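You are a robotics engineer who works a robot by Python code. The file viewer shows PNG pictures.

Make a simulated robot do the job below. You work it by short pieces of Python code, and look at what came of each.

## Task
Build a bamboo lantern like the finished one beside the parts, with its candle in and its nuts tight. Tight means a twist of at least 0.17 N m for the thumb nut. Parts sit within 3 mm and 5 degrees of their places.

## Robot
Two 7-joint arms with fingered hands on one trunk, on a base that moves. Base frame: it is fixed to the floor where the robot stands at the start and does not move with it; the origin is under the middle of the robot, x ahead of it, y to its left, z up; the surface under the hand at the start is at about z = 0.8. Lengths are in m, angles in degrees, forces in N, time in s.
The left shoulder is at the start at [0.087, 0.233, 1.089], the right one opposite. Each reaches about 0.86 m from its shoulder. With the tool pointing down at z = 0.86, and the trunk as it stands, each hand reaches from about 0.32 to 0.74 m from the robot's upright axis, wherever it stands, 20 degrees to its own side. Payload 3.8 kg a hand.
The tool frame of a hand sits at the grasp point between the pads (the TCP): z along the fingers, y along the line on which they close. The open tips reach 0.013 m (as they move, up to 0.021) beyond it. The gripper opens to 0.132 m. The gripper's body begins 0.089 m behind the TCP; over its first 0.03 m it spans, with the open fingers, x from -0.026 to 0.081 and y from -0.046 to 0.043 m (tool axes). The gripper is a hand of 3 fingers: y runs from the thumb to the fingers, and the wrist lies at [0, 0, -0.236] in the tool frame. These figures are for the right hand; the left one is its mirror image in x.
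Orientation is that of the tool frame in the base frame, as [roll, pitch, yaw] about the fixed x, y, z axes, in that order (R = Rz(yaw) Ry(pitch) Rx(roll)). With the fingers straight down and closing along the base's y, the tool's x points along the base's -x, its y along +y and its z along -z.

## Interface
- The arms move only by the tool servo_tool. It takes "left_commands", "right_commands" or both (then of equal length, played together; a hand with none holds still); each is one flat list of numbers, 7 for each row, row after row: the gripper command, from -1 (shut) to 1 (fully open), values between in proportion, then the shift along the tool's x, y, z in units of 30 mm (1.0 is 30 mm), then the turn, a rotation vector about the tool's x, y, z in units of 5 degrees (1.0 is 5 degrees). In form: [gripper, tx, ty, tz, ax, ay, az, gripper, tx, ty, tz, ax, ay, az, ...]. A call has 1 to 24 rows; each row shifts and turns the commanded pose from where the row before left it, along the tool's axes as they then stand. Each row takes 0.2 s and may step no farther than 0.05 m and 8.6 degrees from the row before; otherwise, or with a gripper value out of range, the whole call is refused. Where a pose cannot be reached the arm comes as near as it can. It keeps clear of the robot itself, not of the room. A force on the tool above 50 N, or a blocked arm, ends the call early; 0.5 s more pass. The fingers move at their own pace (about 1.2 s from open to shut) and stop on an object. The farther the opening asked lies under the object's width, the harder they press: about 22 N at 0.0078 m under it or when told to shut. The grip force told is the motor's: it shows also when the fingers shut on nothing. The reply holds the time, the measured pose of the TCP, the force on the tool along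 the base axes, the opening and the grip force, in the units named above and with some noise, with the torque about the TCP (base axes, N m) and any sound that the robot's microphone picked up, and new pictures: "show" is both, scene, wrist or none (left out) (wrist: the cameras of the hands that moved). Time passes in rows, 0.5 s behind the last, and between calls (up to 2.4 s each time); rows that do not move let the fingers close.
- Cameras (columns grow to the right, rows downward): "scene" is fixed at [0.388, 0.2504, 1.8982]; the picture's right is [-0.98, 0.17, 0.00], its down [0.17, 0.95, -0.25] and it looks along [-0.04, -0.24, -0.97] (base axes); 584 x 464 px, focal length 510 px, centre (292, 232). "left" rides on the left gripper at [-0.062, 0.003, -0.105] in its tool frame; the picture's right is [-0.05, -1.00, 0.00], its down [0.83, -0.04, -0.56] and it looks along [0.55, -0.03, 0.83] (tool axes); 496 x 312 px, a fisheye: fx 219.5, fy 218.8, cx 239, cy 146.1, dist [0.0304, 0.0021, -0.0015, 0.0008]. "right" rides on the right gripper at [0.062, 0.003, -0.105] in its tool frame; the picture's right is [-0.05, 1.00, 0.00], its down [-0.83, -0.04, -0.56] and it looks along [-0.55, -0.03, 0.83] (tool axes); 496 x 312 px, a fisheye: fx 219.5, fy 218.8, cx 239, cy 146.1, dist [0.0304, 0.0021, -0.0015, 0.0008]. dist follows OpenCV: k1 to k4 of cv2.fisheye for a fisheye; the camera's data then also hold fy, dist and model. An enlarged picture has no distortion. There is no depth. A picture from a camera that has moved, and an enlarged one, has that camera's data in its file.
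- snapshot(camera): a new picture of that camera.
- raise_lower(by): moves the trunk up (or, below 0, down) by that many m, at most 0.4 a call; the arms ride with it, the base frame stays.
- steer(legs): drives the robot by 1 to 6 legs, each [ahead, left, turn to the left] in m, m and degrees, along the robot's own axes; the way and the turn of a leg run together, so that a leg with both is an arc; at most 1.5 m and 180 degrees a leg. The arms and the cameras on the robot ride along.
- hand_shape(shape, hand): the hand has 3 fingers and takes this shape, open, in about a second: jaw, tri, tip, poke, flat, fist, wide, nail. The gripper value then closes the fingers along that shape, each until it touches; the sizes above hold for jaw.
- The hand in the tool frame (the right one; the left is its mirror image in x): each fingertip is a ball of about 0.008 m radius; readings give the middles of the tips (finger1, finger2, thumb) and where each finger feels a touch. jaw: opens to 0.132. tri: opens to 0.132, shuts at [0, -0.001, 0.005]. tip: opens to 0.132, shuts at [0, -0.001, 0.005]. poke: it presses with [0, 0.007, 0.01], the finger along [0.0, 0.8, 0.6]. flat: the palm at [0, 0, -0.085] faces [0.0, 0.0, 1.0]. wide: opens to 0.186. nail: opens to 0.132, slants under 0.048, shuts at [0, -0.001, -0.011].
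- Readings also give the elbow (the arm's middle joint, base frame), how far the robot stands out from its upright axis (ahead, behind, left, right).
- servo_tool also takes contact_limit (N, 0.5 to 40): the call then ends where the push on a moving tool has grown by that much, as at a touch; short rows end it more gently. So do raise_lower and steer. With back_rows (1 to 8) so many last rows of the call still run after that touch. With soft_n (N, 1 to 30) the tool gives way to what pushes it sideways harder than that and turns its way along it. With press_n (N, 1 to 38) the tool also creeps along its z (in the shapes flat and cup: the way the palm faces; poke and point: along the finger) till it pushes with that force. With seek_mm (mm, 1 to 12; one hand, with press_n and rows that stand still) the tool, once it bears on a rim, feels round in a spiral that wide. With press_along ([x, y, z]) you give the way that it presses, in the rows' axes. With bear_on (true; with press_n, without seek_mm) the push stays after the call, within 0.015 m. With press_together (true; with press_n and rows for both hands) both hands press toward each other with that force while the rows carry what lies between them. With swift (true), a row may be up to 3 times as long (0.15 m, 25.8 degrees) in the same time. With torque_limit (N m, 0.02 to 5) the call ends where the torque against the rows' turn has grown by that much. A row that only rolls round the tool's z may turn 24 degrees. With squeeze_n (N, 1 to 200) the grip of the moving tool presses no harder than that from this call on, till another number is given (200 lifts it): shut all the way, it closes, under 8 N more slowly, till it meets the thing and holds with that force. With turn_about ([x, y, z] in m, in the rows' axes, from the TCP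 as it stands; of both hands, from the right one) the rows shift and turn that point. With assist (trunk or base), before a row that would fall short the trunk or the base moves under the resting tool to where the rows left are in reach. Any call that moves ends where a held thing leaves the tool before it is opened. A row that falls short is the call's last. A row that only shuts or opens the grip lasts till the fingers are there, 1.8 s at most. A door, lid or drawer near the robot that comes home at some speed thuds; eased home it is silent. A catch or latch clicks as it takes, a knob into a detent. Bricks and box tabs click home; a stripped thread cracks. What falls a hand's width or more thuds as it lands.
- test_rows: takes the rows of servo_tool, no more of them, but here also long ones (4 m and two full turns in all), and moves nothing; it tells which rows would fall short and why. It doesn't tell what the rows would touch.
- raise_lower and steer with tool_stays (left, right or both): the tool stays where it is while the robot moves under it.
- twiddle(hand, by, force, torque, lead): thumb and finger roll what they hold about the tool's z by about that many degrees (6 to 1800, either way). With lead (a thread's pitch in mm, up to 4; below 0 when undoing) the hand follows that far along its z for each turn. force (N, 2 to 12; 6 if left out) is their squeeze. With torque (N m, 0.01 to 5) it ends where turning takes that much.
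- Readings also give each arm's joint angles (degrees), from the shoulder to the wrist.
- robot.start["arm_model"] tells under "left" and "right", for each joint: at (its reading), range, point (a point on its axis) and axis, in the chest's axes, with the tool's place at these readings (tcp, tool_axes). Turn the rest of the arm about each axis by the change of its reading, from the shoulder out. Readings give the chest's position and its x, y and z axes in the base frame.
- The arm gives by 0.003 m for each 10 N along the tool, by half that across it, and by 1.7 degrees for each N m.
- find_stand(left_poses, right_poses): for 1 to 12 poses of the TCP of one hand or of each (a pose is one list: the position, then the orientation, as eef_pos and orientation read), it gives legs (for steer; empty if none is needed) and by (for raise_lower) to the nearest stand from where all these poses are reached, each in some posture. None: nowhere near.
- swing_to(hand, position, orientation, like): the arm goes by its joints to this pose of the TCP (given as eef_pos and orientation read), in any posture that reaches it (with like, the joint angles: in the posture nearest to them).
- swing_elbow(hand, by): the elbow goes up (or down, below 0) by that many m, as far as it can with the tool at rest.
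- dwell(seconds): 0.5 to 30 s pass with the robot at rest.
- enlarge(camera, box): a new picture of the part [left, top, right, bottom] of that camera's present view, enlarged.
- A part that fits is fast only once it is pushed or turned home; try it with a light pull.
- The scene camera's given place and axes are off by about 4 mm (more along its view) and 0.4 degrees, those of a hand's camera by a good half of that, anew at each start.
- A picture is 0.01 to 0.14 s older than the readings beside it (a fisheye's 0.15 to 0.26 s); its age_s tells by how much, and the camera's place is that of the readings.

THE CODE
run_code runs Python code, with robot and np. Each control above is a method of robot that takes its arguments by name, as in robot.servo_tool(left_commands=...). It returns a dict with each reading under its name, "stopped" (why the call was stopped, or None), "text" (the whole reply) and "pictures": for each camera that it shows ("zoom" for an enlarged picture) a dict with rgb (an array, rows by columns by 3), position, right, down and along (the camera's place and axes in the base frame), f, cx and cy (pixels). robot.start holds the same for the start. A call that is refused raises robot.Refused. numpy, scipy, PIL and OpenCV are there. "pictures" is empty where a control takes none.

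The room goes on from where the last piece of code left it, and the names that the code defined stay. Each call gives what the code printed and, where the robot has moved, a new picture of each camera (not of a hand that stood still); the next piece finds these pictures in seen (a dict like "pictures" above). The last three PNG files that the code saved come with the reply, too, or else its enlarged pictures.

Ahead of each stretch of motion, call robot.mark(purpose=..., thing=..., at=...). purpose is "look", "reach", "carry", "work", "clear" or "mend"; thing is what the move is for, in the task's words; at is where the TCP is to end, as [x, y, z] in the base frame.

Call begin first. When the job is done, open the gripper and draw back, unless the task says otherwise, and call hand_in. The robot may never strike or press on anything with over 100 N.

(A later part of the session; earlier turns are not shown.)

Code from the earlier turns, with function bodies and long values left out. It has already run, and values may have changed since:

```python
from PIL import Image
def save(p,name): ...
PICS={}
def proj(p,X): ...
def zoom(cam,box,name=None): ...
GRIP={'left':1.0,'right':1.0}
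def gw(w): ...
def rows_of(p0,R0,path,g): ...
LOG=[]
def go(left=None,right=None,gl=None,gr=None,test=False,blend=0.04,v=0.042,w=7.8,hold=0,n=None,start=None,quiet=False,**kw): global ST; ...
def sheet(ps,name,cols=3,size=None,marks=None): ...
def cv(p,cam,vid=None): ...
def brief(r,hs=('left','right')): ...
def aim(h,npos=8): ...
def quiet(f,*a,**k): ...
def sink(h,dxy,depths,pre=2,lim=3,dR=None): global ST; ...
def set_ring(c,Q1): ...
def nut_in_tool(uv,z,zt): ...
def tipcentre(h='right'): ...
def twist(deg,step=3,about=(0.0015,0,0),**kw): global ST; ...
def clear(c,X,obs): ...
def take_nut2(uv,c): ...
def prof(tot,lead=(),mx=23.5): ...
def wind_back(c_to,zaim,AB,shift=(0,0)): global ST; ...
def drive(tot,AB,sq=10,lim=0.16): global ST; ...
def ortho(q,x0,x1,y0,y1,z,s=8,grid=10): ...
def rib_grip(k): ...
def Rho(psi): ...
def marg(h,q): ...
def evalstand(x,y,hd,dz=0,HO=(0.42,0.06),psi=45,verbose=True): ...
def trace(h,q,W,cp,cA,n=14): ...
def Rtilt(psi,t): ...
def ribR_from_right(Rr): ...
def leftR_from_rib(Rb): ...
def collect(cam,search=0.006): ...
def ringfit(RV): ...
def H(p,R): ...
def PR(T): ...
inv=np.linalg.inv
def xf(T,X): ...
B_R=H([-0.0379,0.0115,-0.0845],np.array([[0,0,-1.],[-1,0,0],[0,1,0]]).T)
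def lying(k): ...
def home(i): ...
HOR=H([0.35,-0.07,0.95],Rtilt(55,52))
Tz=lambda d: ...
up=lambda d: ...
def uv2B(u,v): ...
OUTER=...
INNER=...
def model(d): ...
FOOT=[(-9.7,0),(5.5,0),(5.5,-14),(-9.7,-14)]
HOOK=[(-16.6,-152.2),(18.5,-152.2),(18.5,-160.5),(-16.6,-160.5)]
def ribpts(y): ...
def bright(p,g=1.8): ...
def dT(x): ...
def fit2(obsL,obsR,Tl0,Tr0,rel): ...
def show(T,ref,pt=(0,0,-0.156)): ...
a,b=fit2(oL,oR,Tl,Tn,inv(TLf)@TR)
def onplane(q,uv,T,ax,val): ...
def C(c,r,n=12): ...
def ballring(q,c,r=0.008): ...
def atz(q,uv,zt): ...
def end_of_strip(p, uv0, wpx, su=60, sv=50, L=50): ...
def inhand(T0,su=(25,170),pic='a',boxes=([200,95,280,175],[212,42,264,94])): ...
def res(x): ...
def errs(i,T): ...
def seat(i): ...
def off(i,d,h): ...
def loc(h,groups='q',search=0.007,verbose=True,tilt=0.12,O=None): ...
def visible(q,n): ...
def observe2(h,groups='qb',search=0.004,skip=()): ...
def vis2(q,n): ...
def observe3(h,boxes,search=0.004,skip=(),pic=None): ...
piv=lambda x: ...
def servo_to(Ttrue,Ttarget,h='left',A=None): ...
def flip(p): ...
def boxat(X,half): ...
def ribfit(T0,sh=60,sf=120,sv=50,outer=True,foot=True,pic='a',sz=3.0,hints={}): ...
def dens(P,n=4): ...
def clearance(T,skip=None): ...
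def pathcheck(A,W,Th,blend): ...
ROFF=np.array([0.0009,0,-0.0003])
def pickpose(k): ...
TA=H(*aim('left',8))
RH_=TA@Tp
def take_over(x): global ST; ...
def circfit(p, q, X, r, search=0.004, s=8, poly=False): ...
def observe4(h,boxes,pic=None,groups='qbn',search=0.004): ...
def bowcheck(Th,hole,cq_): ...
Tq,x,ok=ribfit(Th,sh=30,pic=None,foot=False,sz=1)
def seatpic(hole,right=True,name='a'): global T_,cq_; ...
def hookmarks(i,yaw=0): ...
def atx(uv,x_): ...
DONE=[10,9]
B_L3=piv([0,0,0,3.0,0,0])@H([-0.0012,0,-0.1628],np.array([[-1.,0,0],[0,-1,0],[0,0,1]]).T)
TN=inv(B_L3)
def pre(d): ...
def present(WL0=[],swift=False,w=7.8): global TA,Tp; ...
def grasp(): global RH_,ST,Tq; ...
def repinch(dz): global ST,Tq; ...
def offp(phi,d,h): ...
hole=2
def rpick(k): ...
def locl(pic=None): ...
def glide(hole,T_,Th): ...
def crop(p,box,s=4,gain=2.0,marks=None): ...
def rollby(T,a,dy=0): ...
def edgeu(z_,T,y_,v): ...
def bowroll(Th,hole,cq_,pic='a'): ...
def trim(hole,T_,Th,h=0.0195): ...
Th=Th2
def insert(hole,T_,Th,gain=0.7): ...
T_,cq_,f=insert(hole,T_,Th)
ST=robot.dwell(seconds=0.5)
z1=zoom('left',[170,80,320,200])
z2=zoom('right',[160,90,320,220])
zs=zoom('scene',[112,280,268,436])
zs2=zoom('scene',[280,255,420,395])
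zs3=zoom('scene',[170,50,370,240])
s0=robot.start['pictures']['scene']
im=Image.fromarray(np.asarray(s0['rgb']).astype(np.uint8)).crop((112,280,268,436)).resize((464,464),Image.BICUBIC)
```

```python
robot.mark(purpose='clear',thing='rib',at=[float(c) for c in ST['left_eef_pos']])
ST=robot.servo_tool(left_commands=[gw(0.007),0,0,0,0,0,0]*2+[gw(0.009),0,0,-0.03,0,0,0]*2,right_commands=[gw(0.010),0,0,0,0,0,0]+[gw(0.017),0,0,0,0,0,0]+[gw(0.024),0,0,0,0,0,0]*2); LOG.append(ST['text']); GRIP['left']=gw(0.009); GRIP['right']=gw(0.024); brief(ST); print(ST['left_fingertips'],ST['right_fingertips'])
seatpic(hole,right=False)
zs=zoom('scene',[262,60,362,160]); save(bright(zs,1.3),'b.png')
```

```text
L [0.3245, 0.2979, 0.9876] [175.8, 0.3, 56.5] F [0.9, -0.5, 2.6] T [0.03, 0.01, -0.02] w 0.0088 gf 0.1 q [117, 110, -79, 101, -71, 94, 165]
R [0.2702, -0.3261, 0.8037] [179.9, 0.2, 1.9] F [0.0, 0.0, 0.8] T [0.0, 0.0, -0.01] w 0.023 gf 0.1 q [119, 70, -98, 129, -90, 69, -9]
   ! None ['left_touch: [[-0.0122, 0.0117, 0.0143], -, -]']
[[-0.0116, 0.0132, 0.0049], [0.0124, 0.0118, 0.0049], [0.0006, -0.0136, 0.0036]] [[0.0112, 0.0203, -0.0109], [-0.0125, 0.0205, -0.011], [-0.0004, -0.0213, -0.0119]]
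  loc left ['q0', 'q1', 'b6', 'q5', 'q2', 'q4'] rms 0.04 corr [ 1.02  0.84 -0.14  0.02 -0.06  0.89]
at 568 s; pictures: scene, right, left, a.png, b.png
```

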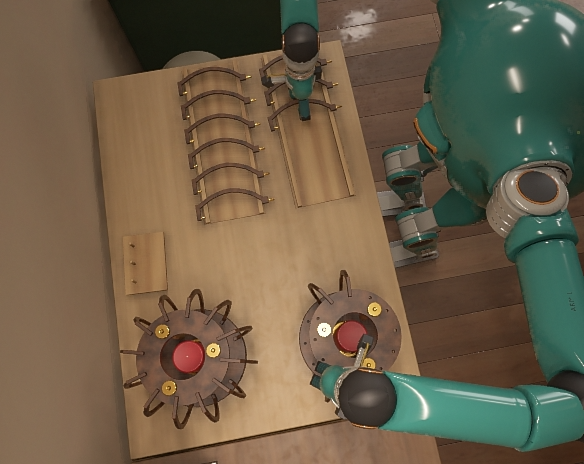

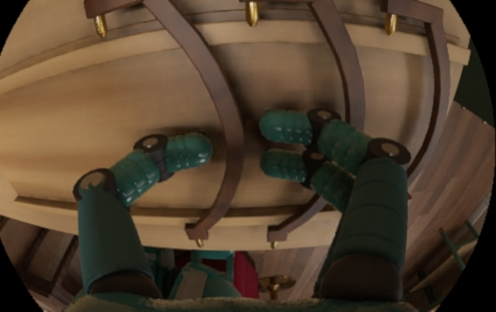

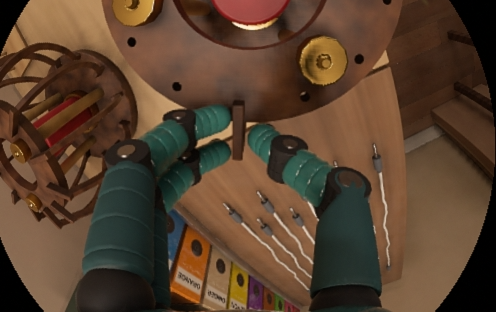

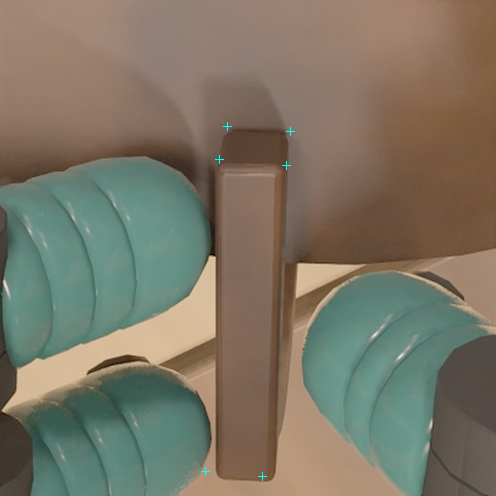

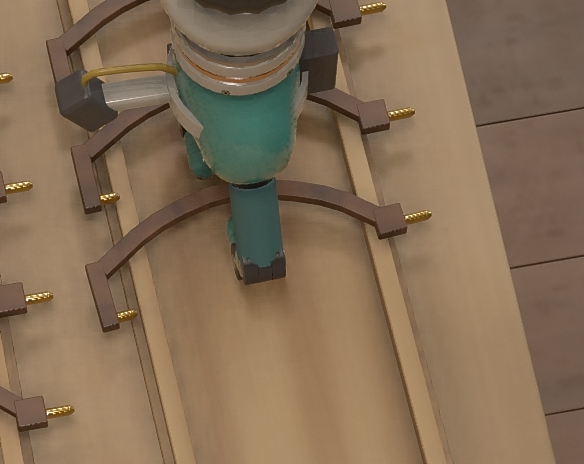

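```python
DONE.append(2)
def outline(T,y=3.05): return xf(T,np.array([[a_,y,b_] for a_,b_ in list(OUTER)+list(INNER)+list(FOOT)+list(HOOK)])/1000)
def traypic(k,name='a',T=None):
    T=H(ROFF,np.eye(3))@lying(k) if T is None else T
    ps=[zoom('right',bx) for bx in ([70,0,200,100],[170,100,300,200],[150,180,260,270])]
    sheet([bright(p,1.5) for p in ps],name,marks=[proj(cv(p,'right'),outline(T)) for p in ps])
traypic(9); print(aim('right',8)[0],pickpose(9)[:3,3])
```

```text
[ 0.2705 -0.3272  0.8052] [ 0.2709 -0.3271  0.8052]
at 568 s; pictures: scene, a.png
```

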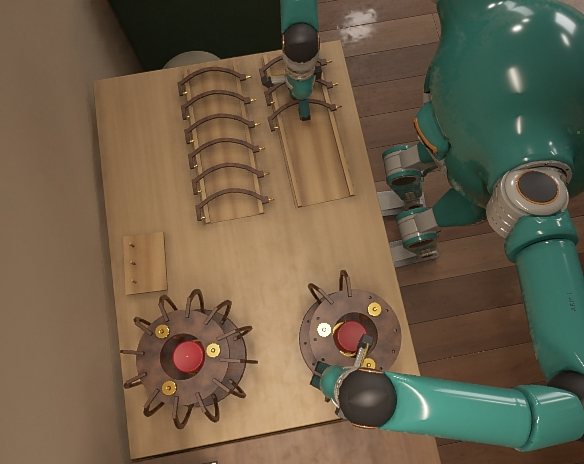

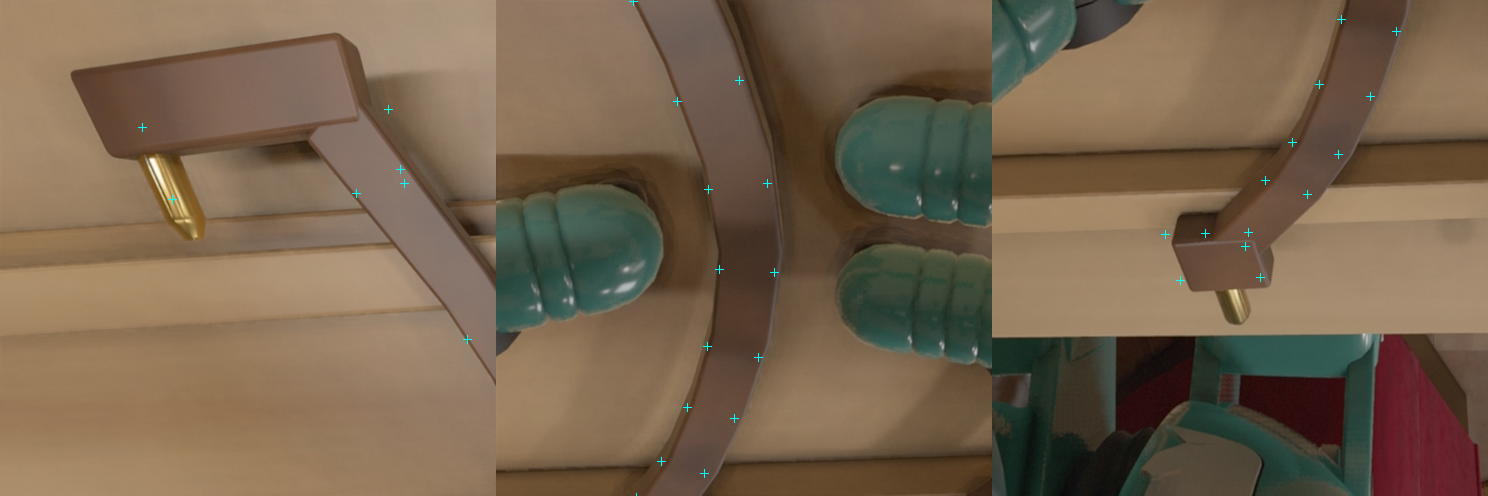

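```python
def lift_pinch(k,wl=0.014):
    global ST
    A=aim('left',4)
    robot.mark(purpose='reach',thing='rib',at=[float(c) for c in pickpose(k)[:3,3]])
    L=rows_of(*A,[(A[0]+[0,0,d],A[1],0) for d in (0.001,0.004,0.010,0.02,0.032,0.042,0.048)],gw(wl))
    R=[[gw(w),0,0,0,0,0,0] for w in (0.018,0.012,0.0,0,0,0,0)]
    ST=robot.servo_tool(left_commands=sum(L,[]),right_commands=sum(R,[]),squeeze_n=9); GRIP['left']=gw(wl); GRIP['right']=-1; LOG.append(ST['text']); brief(ST); print(ST['right_fingertips'])
    return ST['right_finger_force']>3.5 and 0.002<ST['right_gripper_width']<0.008
ok=lift_pinch(9)
zl=zoom('left',[190,60,300,170]); save(bright(zl,1.5),'b.png')
if ok:
    AL=aim('left',4); AR=aim('right',4)
    print(go(left=[PR(pre(0.02))],right=[(AR[0]+[0,0,0.035],AR[1]),PR(HOR)],start={'left':AL,'right':AR},blend=0.025,hold=2,test=True))
    x,ok=present(); print(ok)
```

```text
L [0.3234, 0.2993, 1.0357] [175.9, 0.3, 56.5] F [0.4, -0.7, 0.8] T [0.03, 0.01, 0.01] w 0.0137 gf 0.0 q [120, 108, -74, 96, -71, 103, 166]
R [0.2703, -0.3259, 0.8036] [179.9, 0.2, 1.9] F [0.7, 0.3, 0.7] T [0.0, -0.02, 0.0] w 0.0036 gf 9.1 q [119, 70, -98, 129, -90, 69, -9]
   ! None ['right_touch: [[0.0095, 0.0033, -0.0111], [-0.0093, 0.0022, -0.0124], [-0.0009, -0.005, -0.0131]]']
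[[0.0119, 0.0079, -0.0115], [-0.0123, 0.0079, -0.0105], [0.0, -0.0106, -0.013]]
17 rows: ['every row is in reach']
True
L [0.3513, -0.0059, 1.0358] [139.4, 2.1, -33.5] F [0.2, -0.05, -0.04] T [0.0, 0.0, 0.04] w 0.0237 gf 0.0 q [118, 75, -75, 85, -36, 94, 101]
R [0.3499, -0.0708, 0.9496] [-179.9, -51.9, 55.0] F [0.38, -0.06, 0.2] T [0.0, 0.01, 0.0] w 0.0031 gf 9.2 q [124, 54, -87, 127, -131, 45, -22]
   ! None ['right_touch: [[0.0098, 0.0024, -0.0116], [-0.0104, 0.0025, -0.0114], [0.0, -0.0051, -0.0118]]']
   err left [0.8 0.1 0. ] [ 0.11  0.13 -0.07] rows 17
   err right [-0.1 -0.8 -0.4] [-0.05  0.11  0.08] rows 17
   hibL [212.  46.] w 54/55 sc 29;   hoL [196. 362.] w 54/50 sc 39;   fibL [199. 306.] w 37/34 sc 43;
   -> d [ 3.96 -5.62  3.79  0.97 -4.34 -0.2 ] foot tip [[9.  8.3 3.7]]
True
at 574 s; pictures: scene, right, left, b.png, a.png
```

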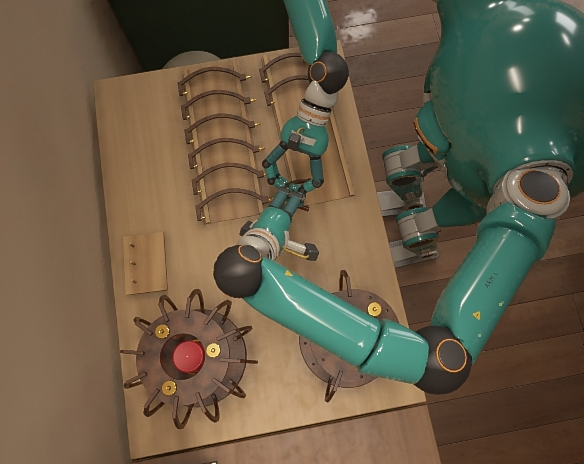

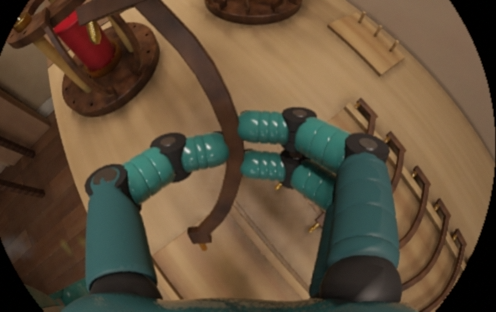

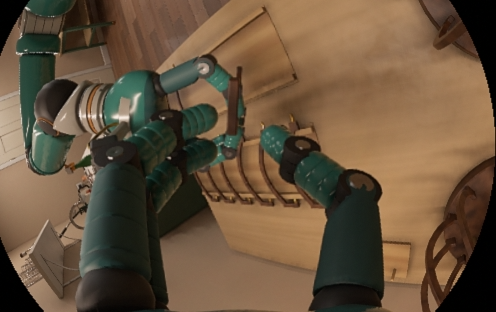

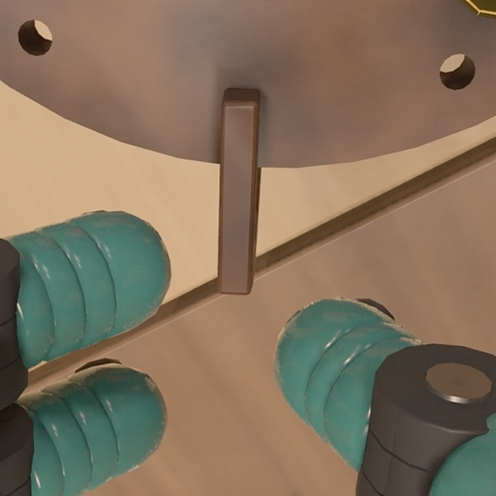

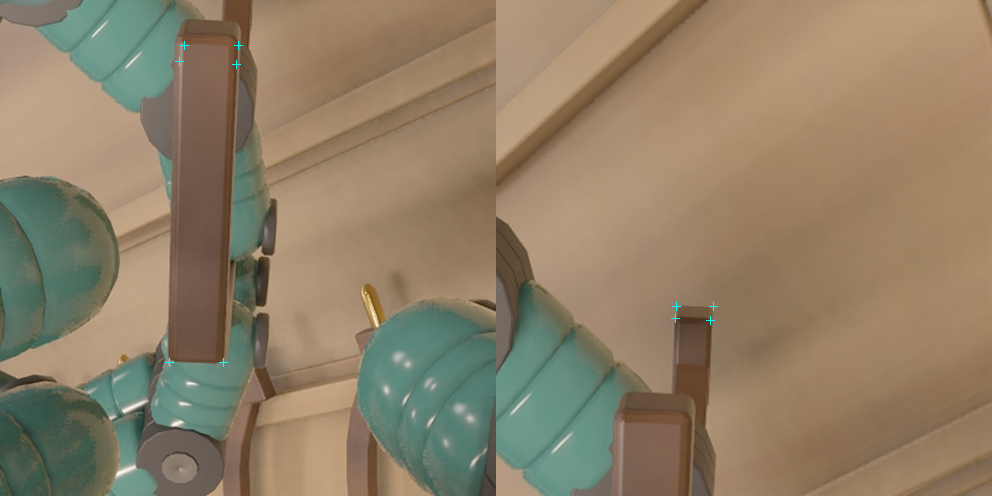

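```python
Tp,x,ok=ribfit(inv(TA)@RH_,sh=70,pic=None,hints={'hibL':(211,21)})
Tp,x,ok=ribfit(Tp,sh=12,sf=30,sv=12,pic='a',sz=5); print(ok)
print((TA@Tp@B_L3)[:3,3],(RH_@B_L3)[:3,3])
```

```text
hibL [212.  20.] w 58/55 sc 36;   hoL [196. 362.] w 54/50 sc 39;   fibL [199. 306.] w 37/34 sc 43;
   -> d [ 9.19 -5.21 -4.63  1.02 -5.54 -0.46] foot tip [[ 7.3  8.5 -5. ]]
   hibL [260.  84.] w 57/57 sc 35;   hoL [245. 422.] w 55/53 sc 43;   fibL [246. 264.] w 38/35 sc 43;
   -> d [ 0.07  0.03 -0.27  0.03  0.    0.04] foot tip [[-0.1  0.1 -0.3]]
True
[ 0.3343 -0.012   1.028 ] [ 0.3429 -0.0166  1.0206]
at 574 s; pictures: a.png
```

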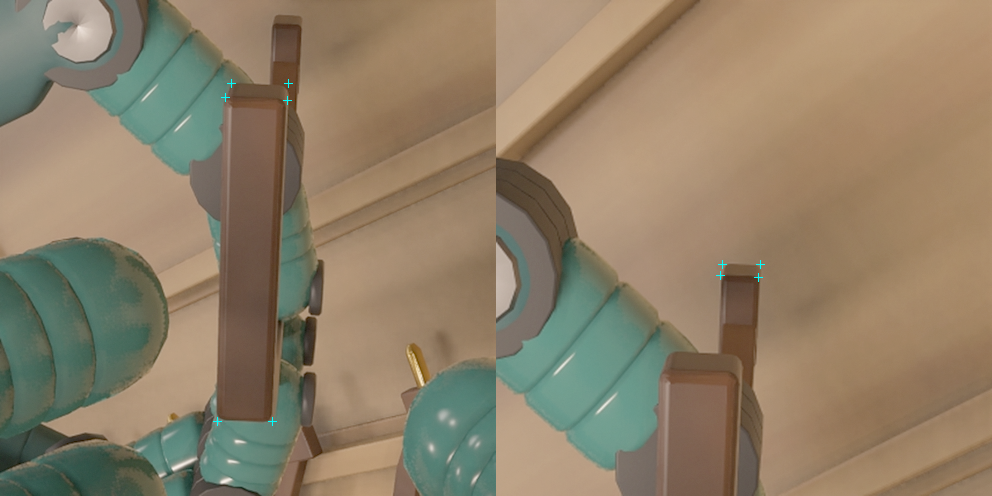

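```python
ok=grasp(); print(ok, ST['left_fingertips'])
sheet([grasp.p,ribfit.pics[0],ribfit.pics[1]],'a',marks=[grasp.m]+ribfit.marks)
```

```text
hibL [278.  72.] w 65/64 sc 36;   hoL [254. 414.] w 59/57 sc 32;   fibL [254. 258.] w 39/37 sc 44;
   -> d [-0.65  2.02  2.36  0.08  0.34 -0.17] foot tip [[-0.4 -1.9  2.3]]
L [0.3352, -0.0125, 1.0264] [138.5, -2.3, -29.7] F [0.07, -0.16, -0.04] T [-0.01, 0.04, 0.0] w 0.0026 gf 8.9 q [116, 81, -73, 96, -36, 85, 103]
   ! None ['left_touch: [[-0.011, 0.0004, 0.0053], [0.0116, 0.0019, 0.0053], [0.0001, -0.0052, 0.0051]]', 'right_touch: [[0.0101, 0.0027, -0.0111], [-0.01, 0.0019, -0.0113], [0.0001, -0.005, -0.0125]]']
   hibL [244.  62.] w 68/64 sc 34;   hoL [236. 410.] w 56/57 sc 43;   fibL [243. 256.] w 39/37 sc 44;
   -> d [ 0.42 -0.61  1.64 -0.3   0.02 -2.24] foot tip [[-0.5 -0.4  1.6]]
True [[-0.0114, 0.008, 0.006], [0.0121, 0.0092, 0.0052], [0.0003, -0.0122, 0.0042]]
at 577 s; pictures: scene, left, a.png
```

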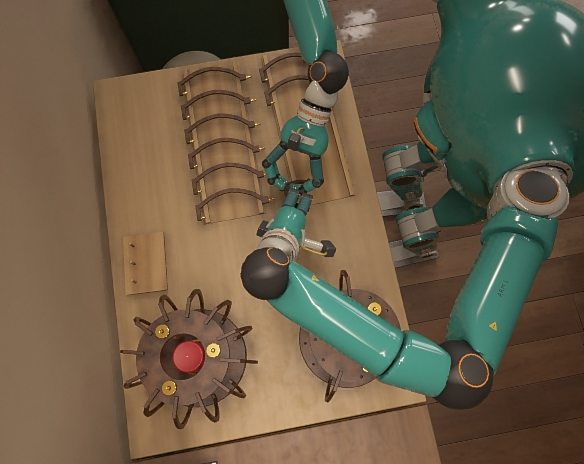

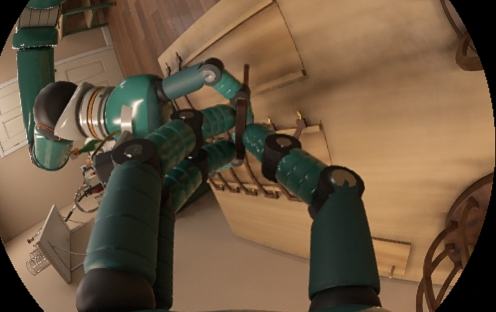

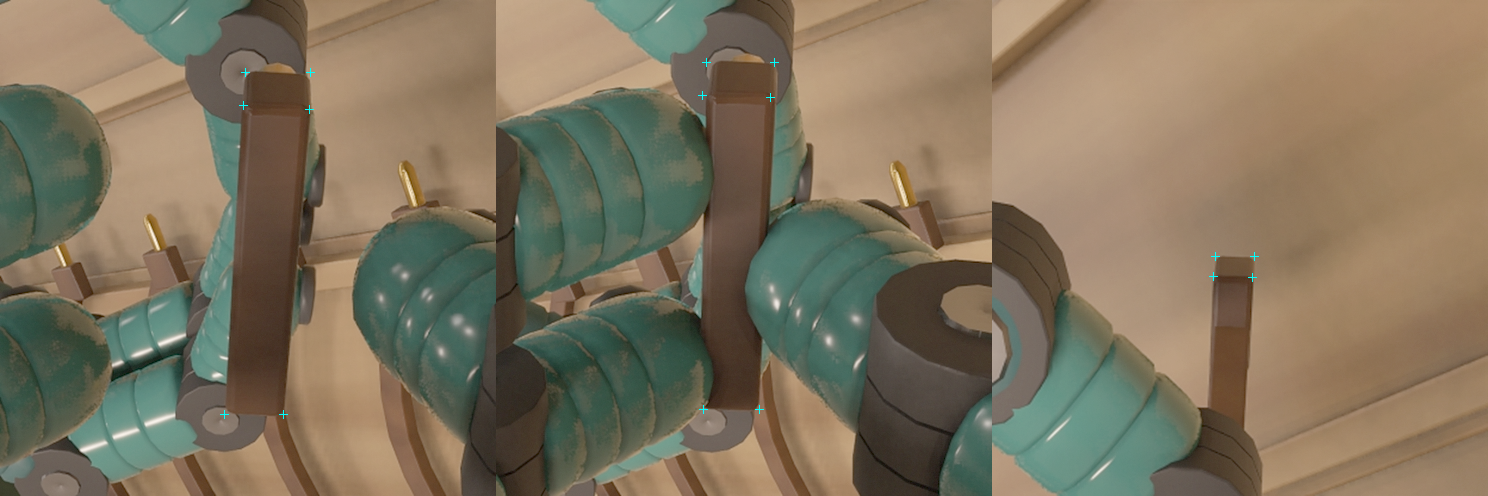

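```python
robot.mark(purpose='mend',thing='rib',at=[float(c) for c in ST['left_eef_pos']])
x,ok=repinch(2.0); print(ok,ST['left_fingertips']); sheet(ribfit.pics,'a',marks=ribfit.marks)
```

```text
L [0.3353, -0.0128, 1.0235] [138.5, -2.3, -29.7] F [0.07, -0.29, 0.01] T [-0.01, 0.02, -0.03] w 0.0018 gf 9.9 q [116, 81, -73, 96, -36, 84, 103]
   ! None ['left_touch: [[-0.0106, 0.0028, 0.0053], [0.012, 0.0035, 0.0048], [0.0, -0.005, 0.004]]', 'right_touch: [[0.0094, 0.0022, -0.0105], [-0.0102, 0.0015, -0.0111], [0.0005, -0.0053, -0.0119]]']
   hibL [254.  72.] w 65/64 sc 35;   hoL [230. 426.] w 61/57 sc 36;   fibL [262. 260.] w 40/37 sc 42;
   -> d [ 0.71 -0.36 -1.49 -1.23  0.06 -0.14] foot tip [[-0.9 -3.2 -1.7]]
True [[-0.0114, 0.008, 0.006], [0.0121, 0.0092, 0.0052], [0.0003, -0.0098, 0.0037]]
at 579 s; pictures: scene, a.png
```

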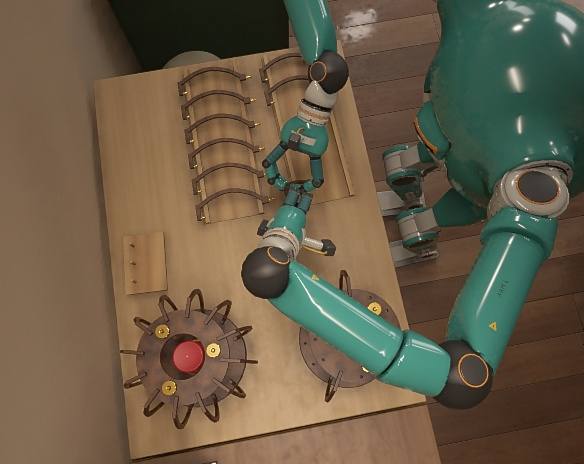

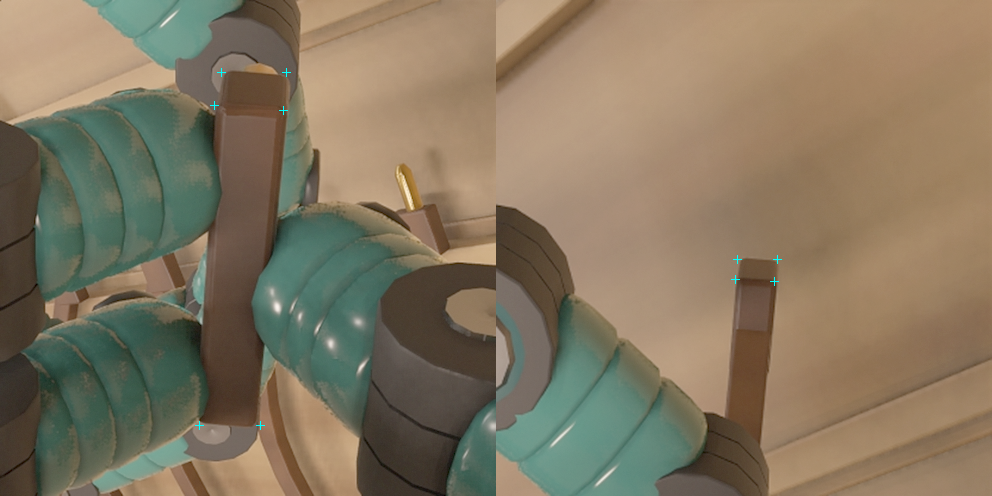

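```python
def rrelease():
    global ST,Th
    robot.mark(purpose='clear',thing='rib',at=[float(c) for c in (HOR@Tz(-0.039))[:3,3]])
    g=gw(0.026)
    ST=robot.servo_tool(right_commands=[g,0,0,0,0,0,0]+[g,0,0,-0.3,0,0,0]+[g,0,0,-0.6,0,0,0]+[g,0,0,-0.4,0,0,0]); GRIP['right']=g; LOG.append(ST['text']); brief(ST,['left'])
    Th,x,ok=ribfit(TN,sh=30,sz=2); return ok and abs(x[3])<5 and abs(x[4])<4
def carry(hole,poses,k,blend=0.03,minc=0.011,**kw):
    global Th,T_,cq_
    AL=aim('left',4); AR=aim('right',4); W=[PR(T@inv(Th)) for T in poses]
    if min(pathcheck(AL,W,Th,blend).values())<minc: print('TOO NEAR'); return False
    WR=None
    if k is not None: pk=pickpose(k); WR=[PR(up(0.05)@pk),PR(up(0.018)@pk),PR(pk)]
    a=dict(left=W,right=WR,gr=gw(0.024),blend=blend,start={'left':AL,'right':AR},hold=2,**kw)
    if not go(test=True,**a): return False
    robot.mark(purpose='carry',thing='rib',at=[float(c) for c in W[-1][0]])
    go(**a)
    Th,x,ok=ribfit(TN,sh=30,sz=2); print(ok)
    T_,cq_,n=locl(); errs(hole,T_@Th); return ok
hole=1
if rrelease(): carry(1,[offp(-45,0.085,0.03),offp(-25,0.038,0.027),offp(-3,0.026,0.026),off(1,0.032,0.026)],10)
```

```text
L [0.3352, -0.0127, 1.0238] [138.5, -2.3, -29.7] F [-0.5, -0.1, 0.4] T [0.03, 0.0, -0.03] w 0.0018 gf 10.3 q [116, 81, -73, 96, -36, 84, 103]
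   ! None ['left_touch: [[-0.0105, 0.0021, 0.0046], [0.0116, 0.0035, 0.0056], [0.0003, -0.0039, 0.0055]]']
   hibL [252.  74.] w 66/64 sc 34;   hoL [226. 428.] w 58/57 sc 39;   fibL [281. 266.] w 41/37 sc 43;
   -> d [ 0.73 -0.61 -1.84 -2.48 -0.18 -0.03] foot tip [[-0.2 -6.7 -2.4]]
  clear mm {'ring': 19, 'base': 16, 'core': 25, 'model': 29, 'table': 12, 'ribs': 45}
19 rows: ['every row is in reach']
L [0.3833, 0.2825, 1.0096] [174.3, 0.2, 27.0] F [-0.44, 0.35, 0.2] T [0.01, 0.02, -0.02] w 0.0018 gf 10.4 q [125, 99, -84, 86, -70, 98, 134]
R [0.2726, -0.3885, 0.8044] [180.0, -0.1, 2.0] F [-0.44, 0.16, 0.23] T [0.0, -0.01, 0.03] w 0.0243 gf 0.0 q [121, 81, -104, 131, -90, 67, -19]
   ! None ['left_touch: [[-0.0114, 0.0022, 0.0046], [0.011, 0.0034, 0.0051], [-0.0009, -0.0038, 0.004]]']
   err left [0.3 1.  0.3] [-0.23 -0.02  0.1 ] rows 19
   err right [-0.4  0.6 -0.8] [ 0.  -0.1  0.1] rows 19
   hibL [256.  74.] w 70/64 sc 34;   hoL [230. 428.] w 53/57 sc 35;   fibL [273. 264.] w 40/37 sc 44;
   -> d [ 0.76 -0.29 -1.85 -1.91 -0.11 -0.02] foot tip [[-0.4 -5.3 -2.2]]
True
  loc left ['q0', 'q1', 'q4'] rms 0.01 corr [ 1.74  1.05 -1.39 -0.01 -0.    0.71]
  foot tip - hole (inward,tang,down) [-34.2    3.02 -11.04]  hook tip - hole [-34.27   4.82 -15.78]
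at 585 s; pictures: scene, right, left, a.png
```

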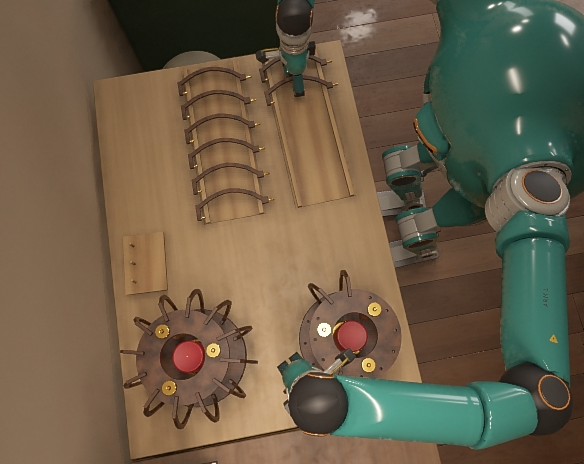

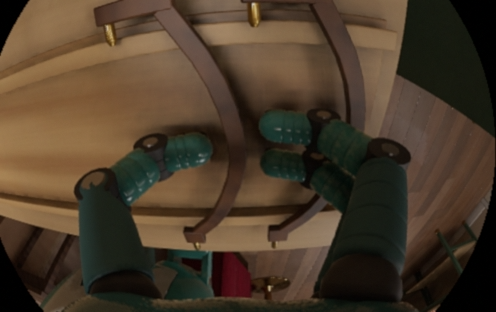

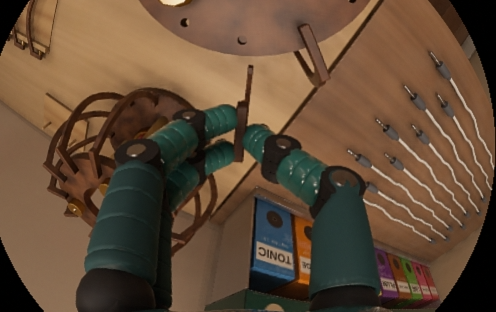

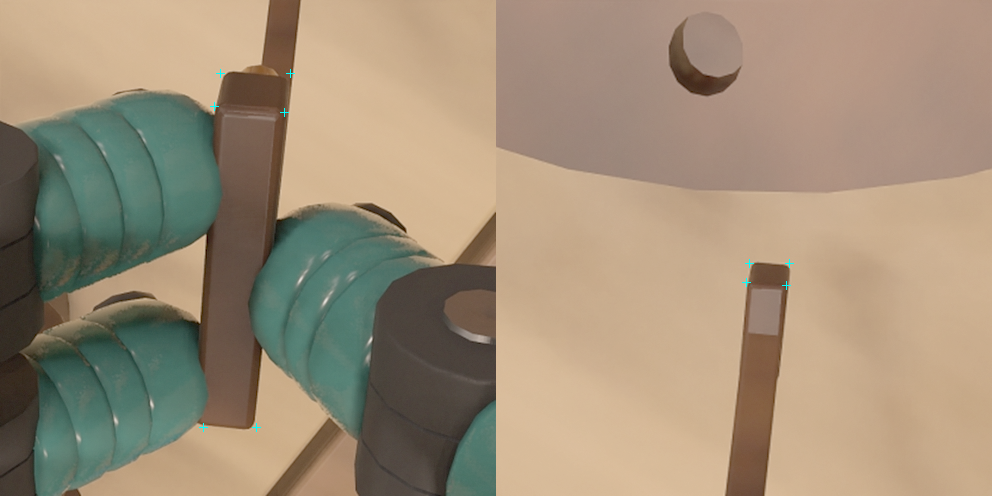

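```python
Th=rollby(Th,0.3)
glide(hole,T_,Th)
T_,cq_,n=locl(); errs(hole,T_@Th); Th2,a=bowroll(Th,hole,cq_,'a'); errs(hole,T_@Th2)
```

```text
L [0.3542, 0.2619, 1.0049] [175.2, 0.0, 26.0] F [0.16, 0.2, -0.02] T [-0.01, 0.0, 0.03] w 0.0018 gf 9.5 q [125, 102, -83, 96, -70, 97, 139]
   ! None ['left_touch: [[-0.011, 0.0011, 0.0048], [0.012, 0.0029, 0.0055], [0.0007, -0.0039, 0.0037]]']
   err left [-0.6  0.7  1.3] [-0.29 -0.21  0.  ] rows 8
  loc left ['q0', 'q4', 'q1', 'q2'] rms 0.01 corr [-0.09  0.69  0.27  0.   -0.    0.8 ]
  foot tip - hole (inward,tang,down) [ 1.09 -0.55 -5.55]  hook tip - hole [  1.09   0.09 -10.29]
  bow edge 231 220 side -3.05 grad -0.328 lens 208 256 roll -0.15 foot tang 0.46
  foot tip - hole (inward,tang,down) [ 1.09 -0.08 -5.55]  hook tip - hole [  1.09   0.13 -10.29]
at 587 s; pictures: scene, left, a.png
```

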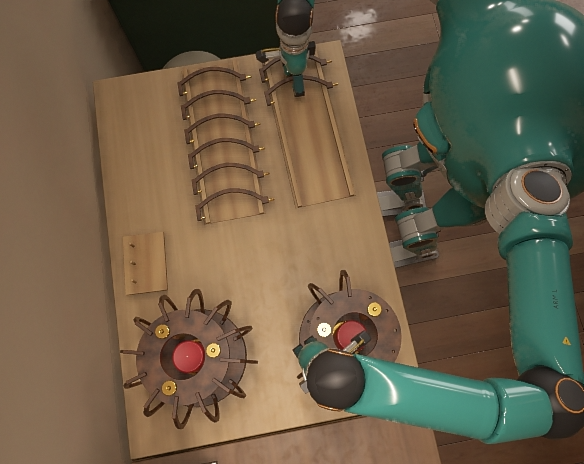

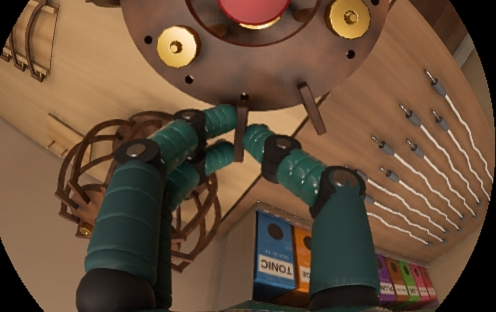

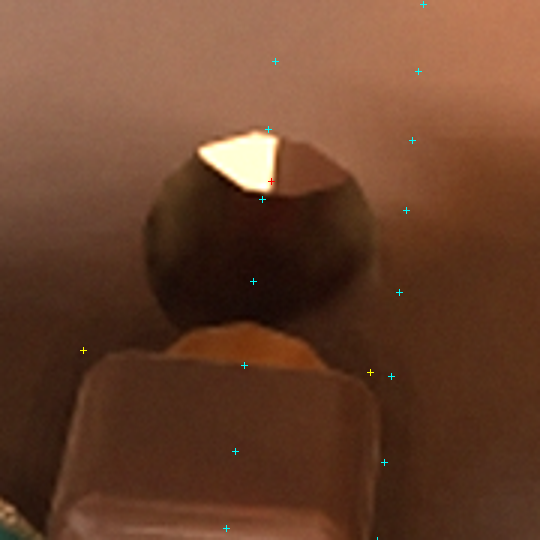

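```python
Th=Th2
def insert(hole,T_,Th,gain=0.7):
    f,hh=quiet(errs,hole,T_@Th); e=(0.6*f+0.4*hh)*1000*gain; d=home(hole)[:3,:3]@[-e[0],-e[1],0]
    nail=xf(T_,[[-0.012,0.008,0.0135]])[:,2].min()-0.9746; tot=min(nail*1000-0.2,15.1-f[2]*1000+0.5); print('  nail gap %.1f'%(nail*1000),'to seat %.1f'%(15.1-f[2]*1000))
    steps=[1.5,3.5]+list(np.linspace(6.5,tot,int(np.ceil((tot-6.5)/3))+1))
    sink('left',d[:2],steps,pre=0,lim=3); print('  ',ST['left_fingertips'])
    T2,cq2,n=locl(); f,hh=errs(hole,T2@Th); return T2,cq2,f
T_,cq_,f=insert(hole,T_,Th)
seatpic(hole,right=False)
```

```text
nail gap 16.6 to seat 20.6
  aim [0.3548 0.2612 1.0036]
L [0.3553, 0.2621, 0.9868] [175.2, 0.0, 26.0] F [-1.4, 0.5, 2.5] T [0.01, 0.0, 0.01] w 0.0015 gf 10.5 q [123, 103, -84, 97, -70, 94, 138]
   ! None ['left_touch: [[-0.0112, 0.0029, 0.0039], [0.0113, 0.0038, 0.004], [-0.0005, -0.0032, 0.0026]]']
   [[-0.0121, 0.0065, 0.005], [0.0125, 0.007, 0.0043], [-0.0002, -0.0074, 0.0017]]
  loc left ['q0', 'b5', 'q4', 'q1'] rms 0.04 corr [-0.27  1.61 -2.71 -0.02 -0.04  0.83]
  foot tip - hole (inward,tang,down) [ 0.17 -0.53 11.79]  hook tip - hole [ 0.02 -0.53  7.04]
  loc left ['q0', 'b5', 'q4', 'q1'] rms 0.04 corr [-0.26  1.61 -2.71 -0.02 -0.03  0.83]
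at 589 s; pictures: scene, left, a.png
```

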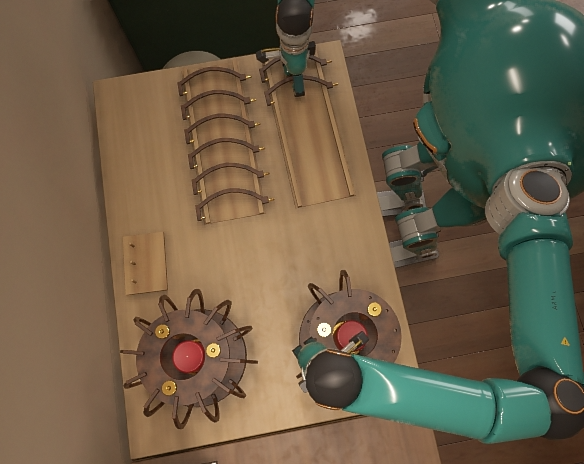

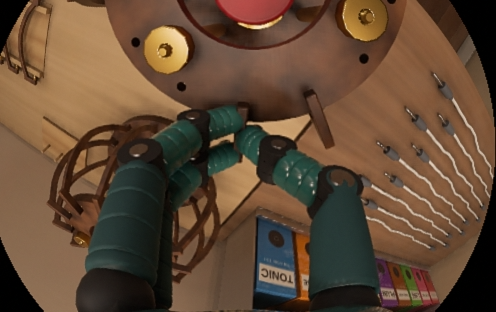

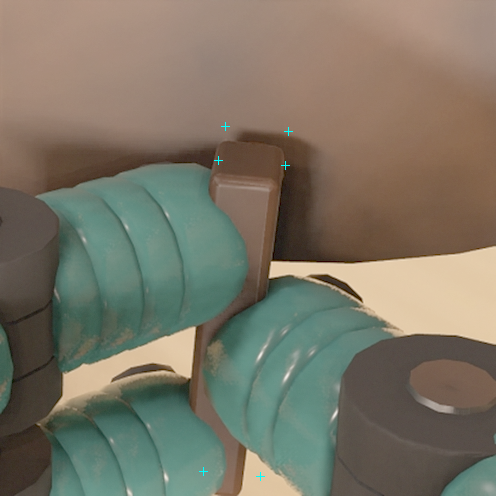

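```python
def slot(hole):
    global ST
    robot.mark(purpose='clear',thing='rib',at=[float(c) for c in ST['left_eef_pos']])
    ST=robot.servo_tool(left_commands=[gw(0.007),0,0,0,0,0,0]*2); LOG.append(ST['text']); GRIP['left']=gw(0.007); brief(ST,['left']); print(ST['left_fingertips'])
    seatpic(hole,right=False)
slot(hole)
```

```text
L [0.3553, 0.2619, 0.9869] [175.2, 0.0, 25.9] F [0.03, 0.22, 0.7] T [-0.02, 0.02, -0.04] w 0.0063 gf 0.0 q [123, 103, -84, 97, -70, 94, 138]
[[-0.0125, 0.0104, 0.0049], [0.0124, 0.0115, 0.0039], [0.0004, -0.012, 0.0038]]
  loc left ['q0', 'b5', 'q4', 'q1'] rms 0.04 corr [-0.46  1.9  -2.82 -0.01 -0.03  0.95]
at 590 s; pictures: scene, left, a.png
```

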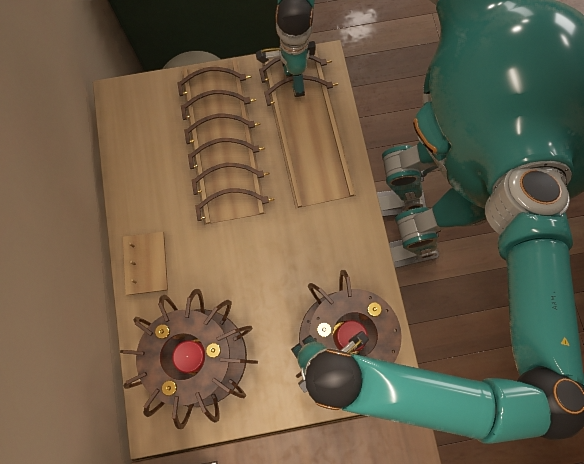

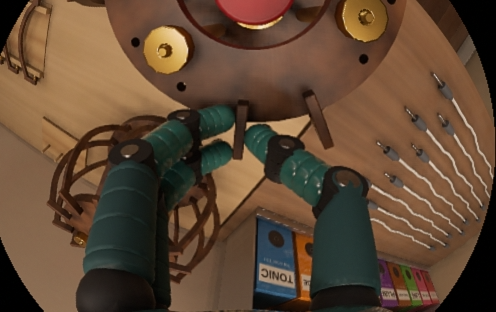

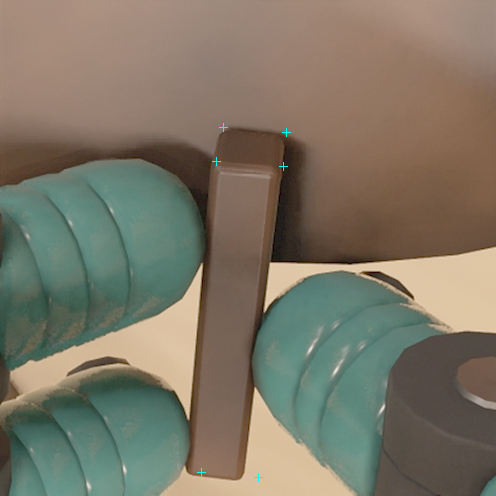

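```python
DONE.append(1)
print(((HOR@b)@B_L3)[:3,3],(RH_@B_L3)[:3,3])
RHN=HOR@b
def grasp():
    global ST,RH_,Tq
    RH_=TA@Tp; G=RH_@B_L3@Tz(0.0015)
    robot.mark(purpose='reach',thing='rib',at=[float(c) for c in G[:3,3]])
    go(left=[PR(G@Tz(-0.011)),PR(G)],start={'left':PR(TA)},v=0.007,blend=0.004,hold=2,quiet=True)
    Tq,x,ok=ribfit(TN,sh=35,pic=None); grasp.p=ribfit.pics[0]; grasp.m=ribfit.marks[0]
    if not ok or np.abs(x[:3]).max()>4: print('CHECK'); sheet(ribfit.pics,'a',marks=ribfit.marks); return False
    d=TN[:3,:3]@((np.array(x[:3])+[0,0,1.2])*[0.8,0.8,0.7])
    ST=robot.servo_tool(left_commands=[gw(0.018),d[0]/30,d[1]/30,d[2]/30,0,0,0]+[gw(0.011),0,0,0,0,0,0]+[-1,0,0,0,0,0,0],squeeze_n=10); GRIP['left']=-1; LOG.append(ST['text']); brief(ST,['left'])
    Tq,x,ok=ribfit(TN,sh=30,pic=None,sz=2); sheet([grasp.p]+ribfit.pics,'a',marks=[grasp.m]+ribfit.marks)
    return ok and ST['left_finger_force']>7 and -3.2<x[2]<0.8
def nextrib(k,**kw):
    global RH_,Tp
    RH_=RHN
    if not lift_pinch(k): print('PINCH?'); return False
    x,ok=present(**kw); Tp,x,ok=ribfit(Tp,sh=40,sf=40,sv=40,pic='a',sz=5); return ok
if np.linalg.norm((RHN@B_L3)[:3,3]-[0.3429,-0.0166,1.0206])<0.008: print(nextrib(10))
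```

```text
[ 0.3407 -0.0206  1.0222] [ 0.3343 -0.012   1.028 ]
L [0.3546, 0.2635, 1.0361] [175.2, 0.0, 26.0] F [-0.3, -0.3, -0.2] T [0.01, 0.01, 0.01] w 0.0148 gf 0.2 q [126, 101, -80, 92, -69, 102, 138]
R [0.2726, -0.3885, 0.8045] [180.0, -0.1, 2.0] F [-0.7, 0.1, -1.2] T [0.01, -0.02, -0.02] w 0.0045 gf 9.0 q [121, 81, -104, 131, -90, 67, -19]
   ! None ['right_touch: [[0.0109, 0.0022, -0.0118], [-0.0107, 0.004, -0.0107], [0.001, -0.0062, -0.0118]]']
[[0.0116, 0.0083, -0.0116], [-0.0124, 0.009, -0.0114], [-0.0004, -0.0117, -0.0131]]
L [0.3479, -0.0104, 1.038] [139.6, 1.5, -34.1] F [-0.08, -0.2, 0.17] T [0.04, 0.03, 0.0] w 0.0245 gf 0.0 q [122, 75, -77, 86, -35, 94, 102]
R [0.3494, -0.0698, 0.9525] [179.9, -51.9, 55.3] F [0.0, -0.38, -0.16] T [0.0, -0.02, -0.01] w 0.0041 gf 9.6 q [126, 54, -88, 127, -130, 45, -22]
   ! None ['right_touch: [[0.0114, 0.0021, -0.0122], [-0.0105, 0.0031, -0.0102], [0.0014, -0.0058, -0.0118]]']
   err left [-0.4 -0.4  0.7] [ 0.18 -0.33 -0.17] rows 15
   err right [-0.6  0.2  2.5] [-0.12  0.01  0.22] rows 15
   hibL [244.  98.] w 53/55 sc 34;   hoL [231. 418.] w 54/50 sc 44;   fibL [250. 254.] w 37/34 sc 44;
   -> d [ 1.27 -1.26 -3.5  -0.64  0.58 -1.3 ] foot tip [[-3.  -0.4 -3.5]]
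   hibL [254.  92.] w 56/57 sc 34;   hoL [243. 412.] w 54/52 sc 44;   fibL [242. 262.] w 37/35 sc 44;
   -> d [ 0.22 -0.04 -0.41 -0.04 -0.07 -0.35] foot tip [[-0.  -0.  -0.4]]
True
at 596 s; pictures: scene, right, left, a.png
```

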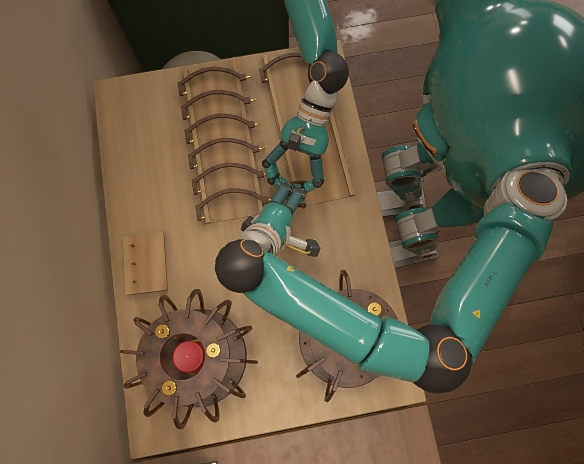

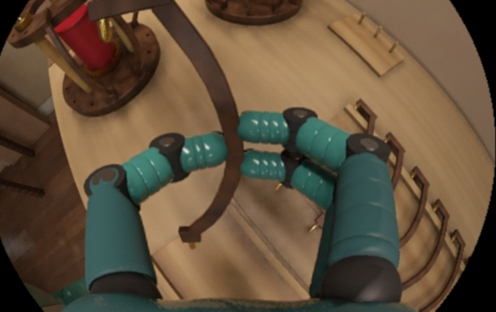

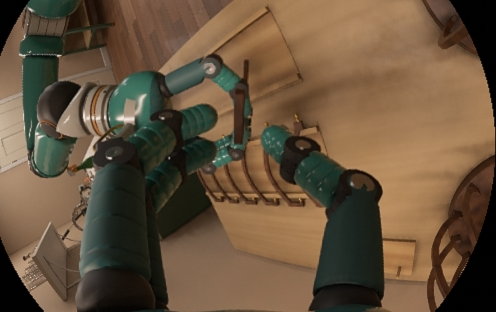

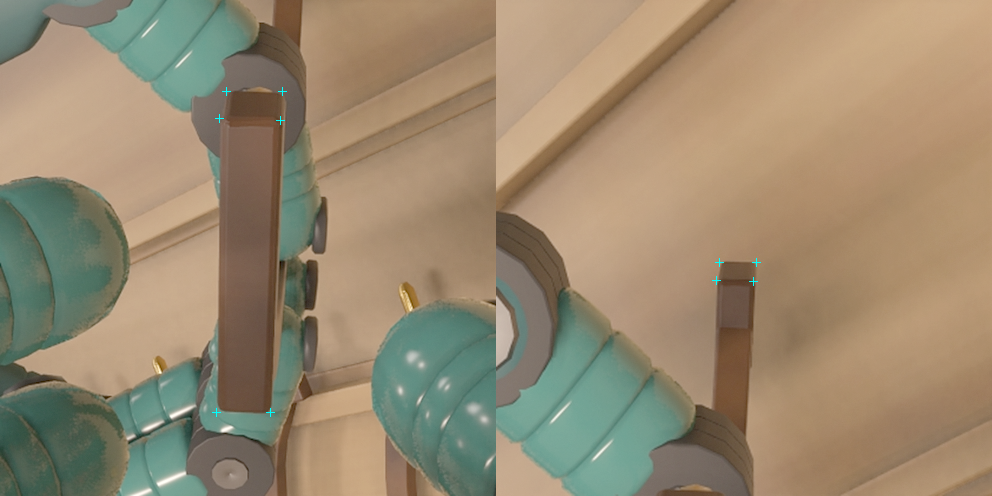

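```python
ok=grasp(); print(ok, ST['left_fingertips'])
```

```text
hibL [264.  80.] w 64/64 sc 34;   hoL [244. 426.] w 60/57 sc 36;   fibL [253. 262.] w 39/37 sc 43;
   -> d [-0.71  0.86  0.26 -0.3   0.24 -0.53] foot tip [[-0.  -1.8  0.2]]
L [0.3398, -0.0182, 1.0245] [139.9, 2.8, -32.9] F [-0.07, -0.01, 0.45] T [-0.01, 0.0, 0.0] w 0.0035 gf 9.7 q [121, 76, -77, 90, -36, 91, 104]
   ! None ['left_touch: [[-0.011, 0.0026, 0.0051], [0.012, 0.0018, 0.0053], [-0.0005, -0.0043, 0.004]]', 'right_touch: [[0.0113, 0.0015, -0.012], [-0.0093, 0.0026, -0.0112], [0.001, -0.0066, -0.0129]]']
   hibL [269.  78.] w 65/64 sc 33;   hoL [239. 426.] w 61/57 sc 37;   fibL [256. 264.] w 39/37 sc 42;
   -> d [-0.24  0.82 -0.34 -0.44  0.02  0.94] foot tip [[ 0.2 -2.1 -0.5]]
True [[-0.0118, 0.0099, 0.0056], [0.012, 0.0086, 0.0052], [-0.0003, -0.0113, 0.004]]
at 599 s; pictures: scene, left, a.png
```

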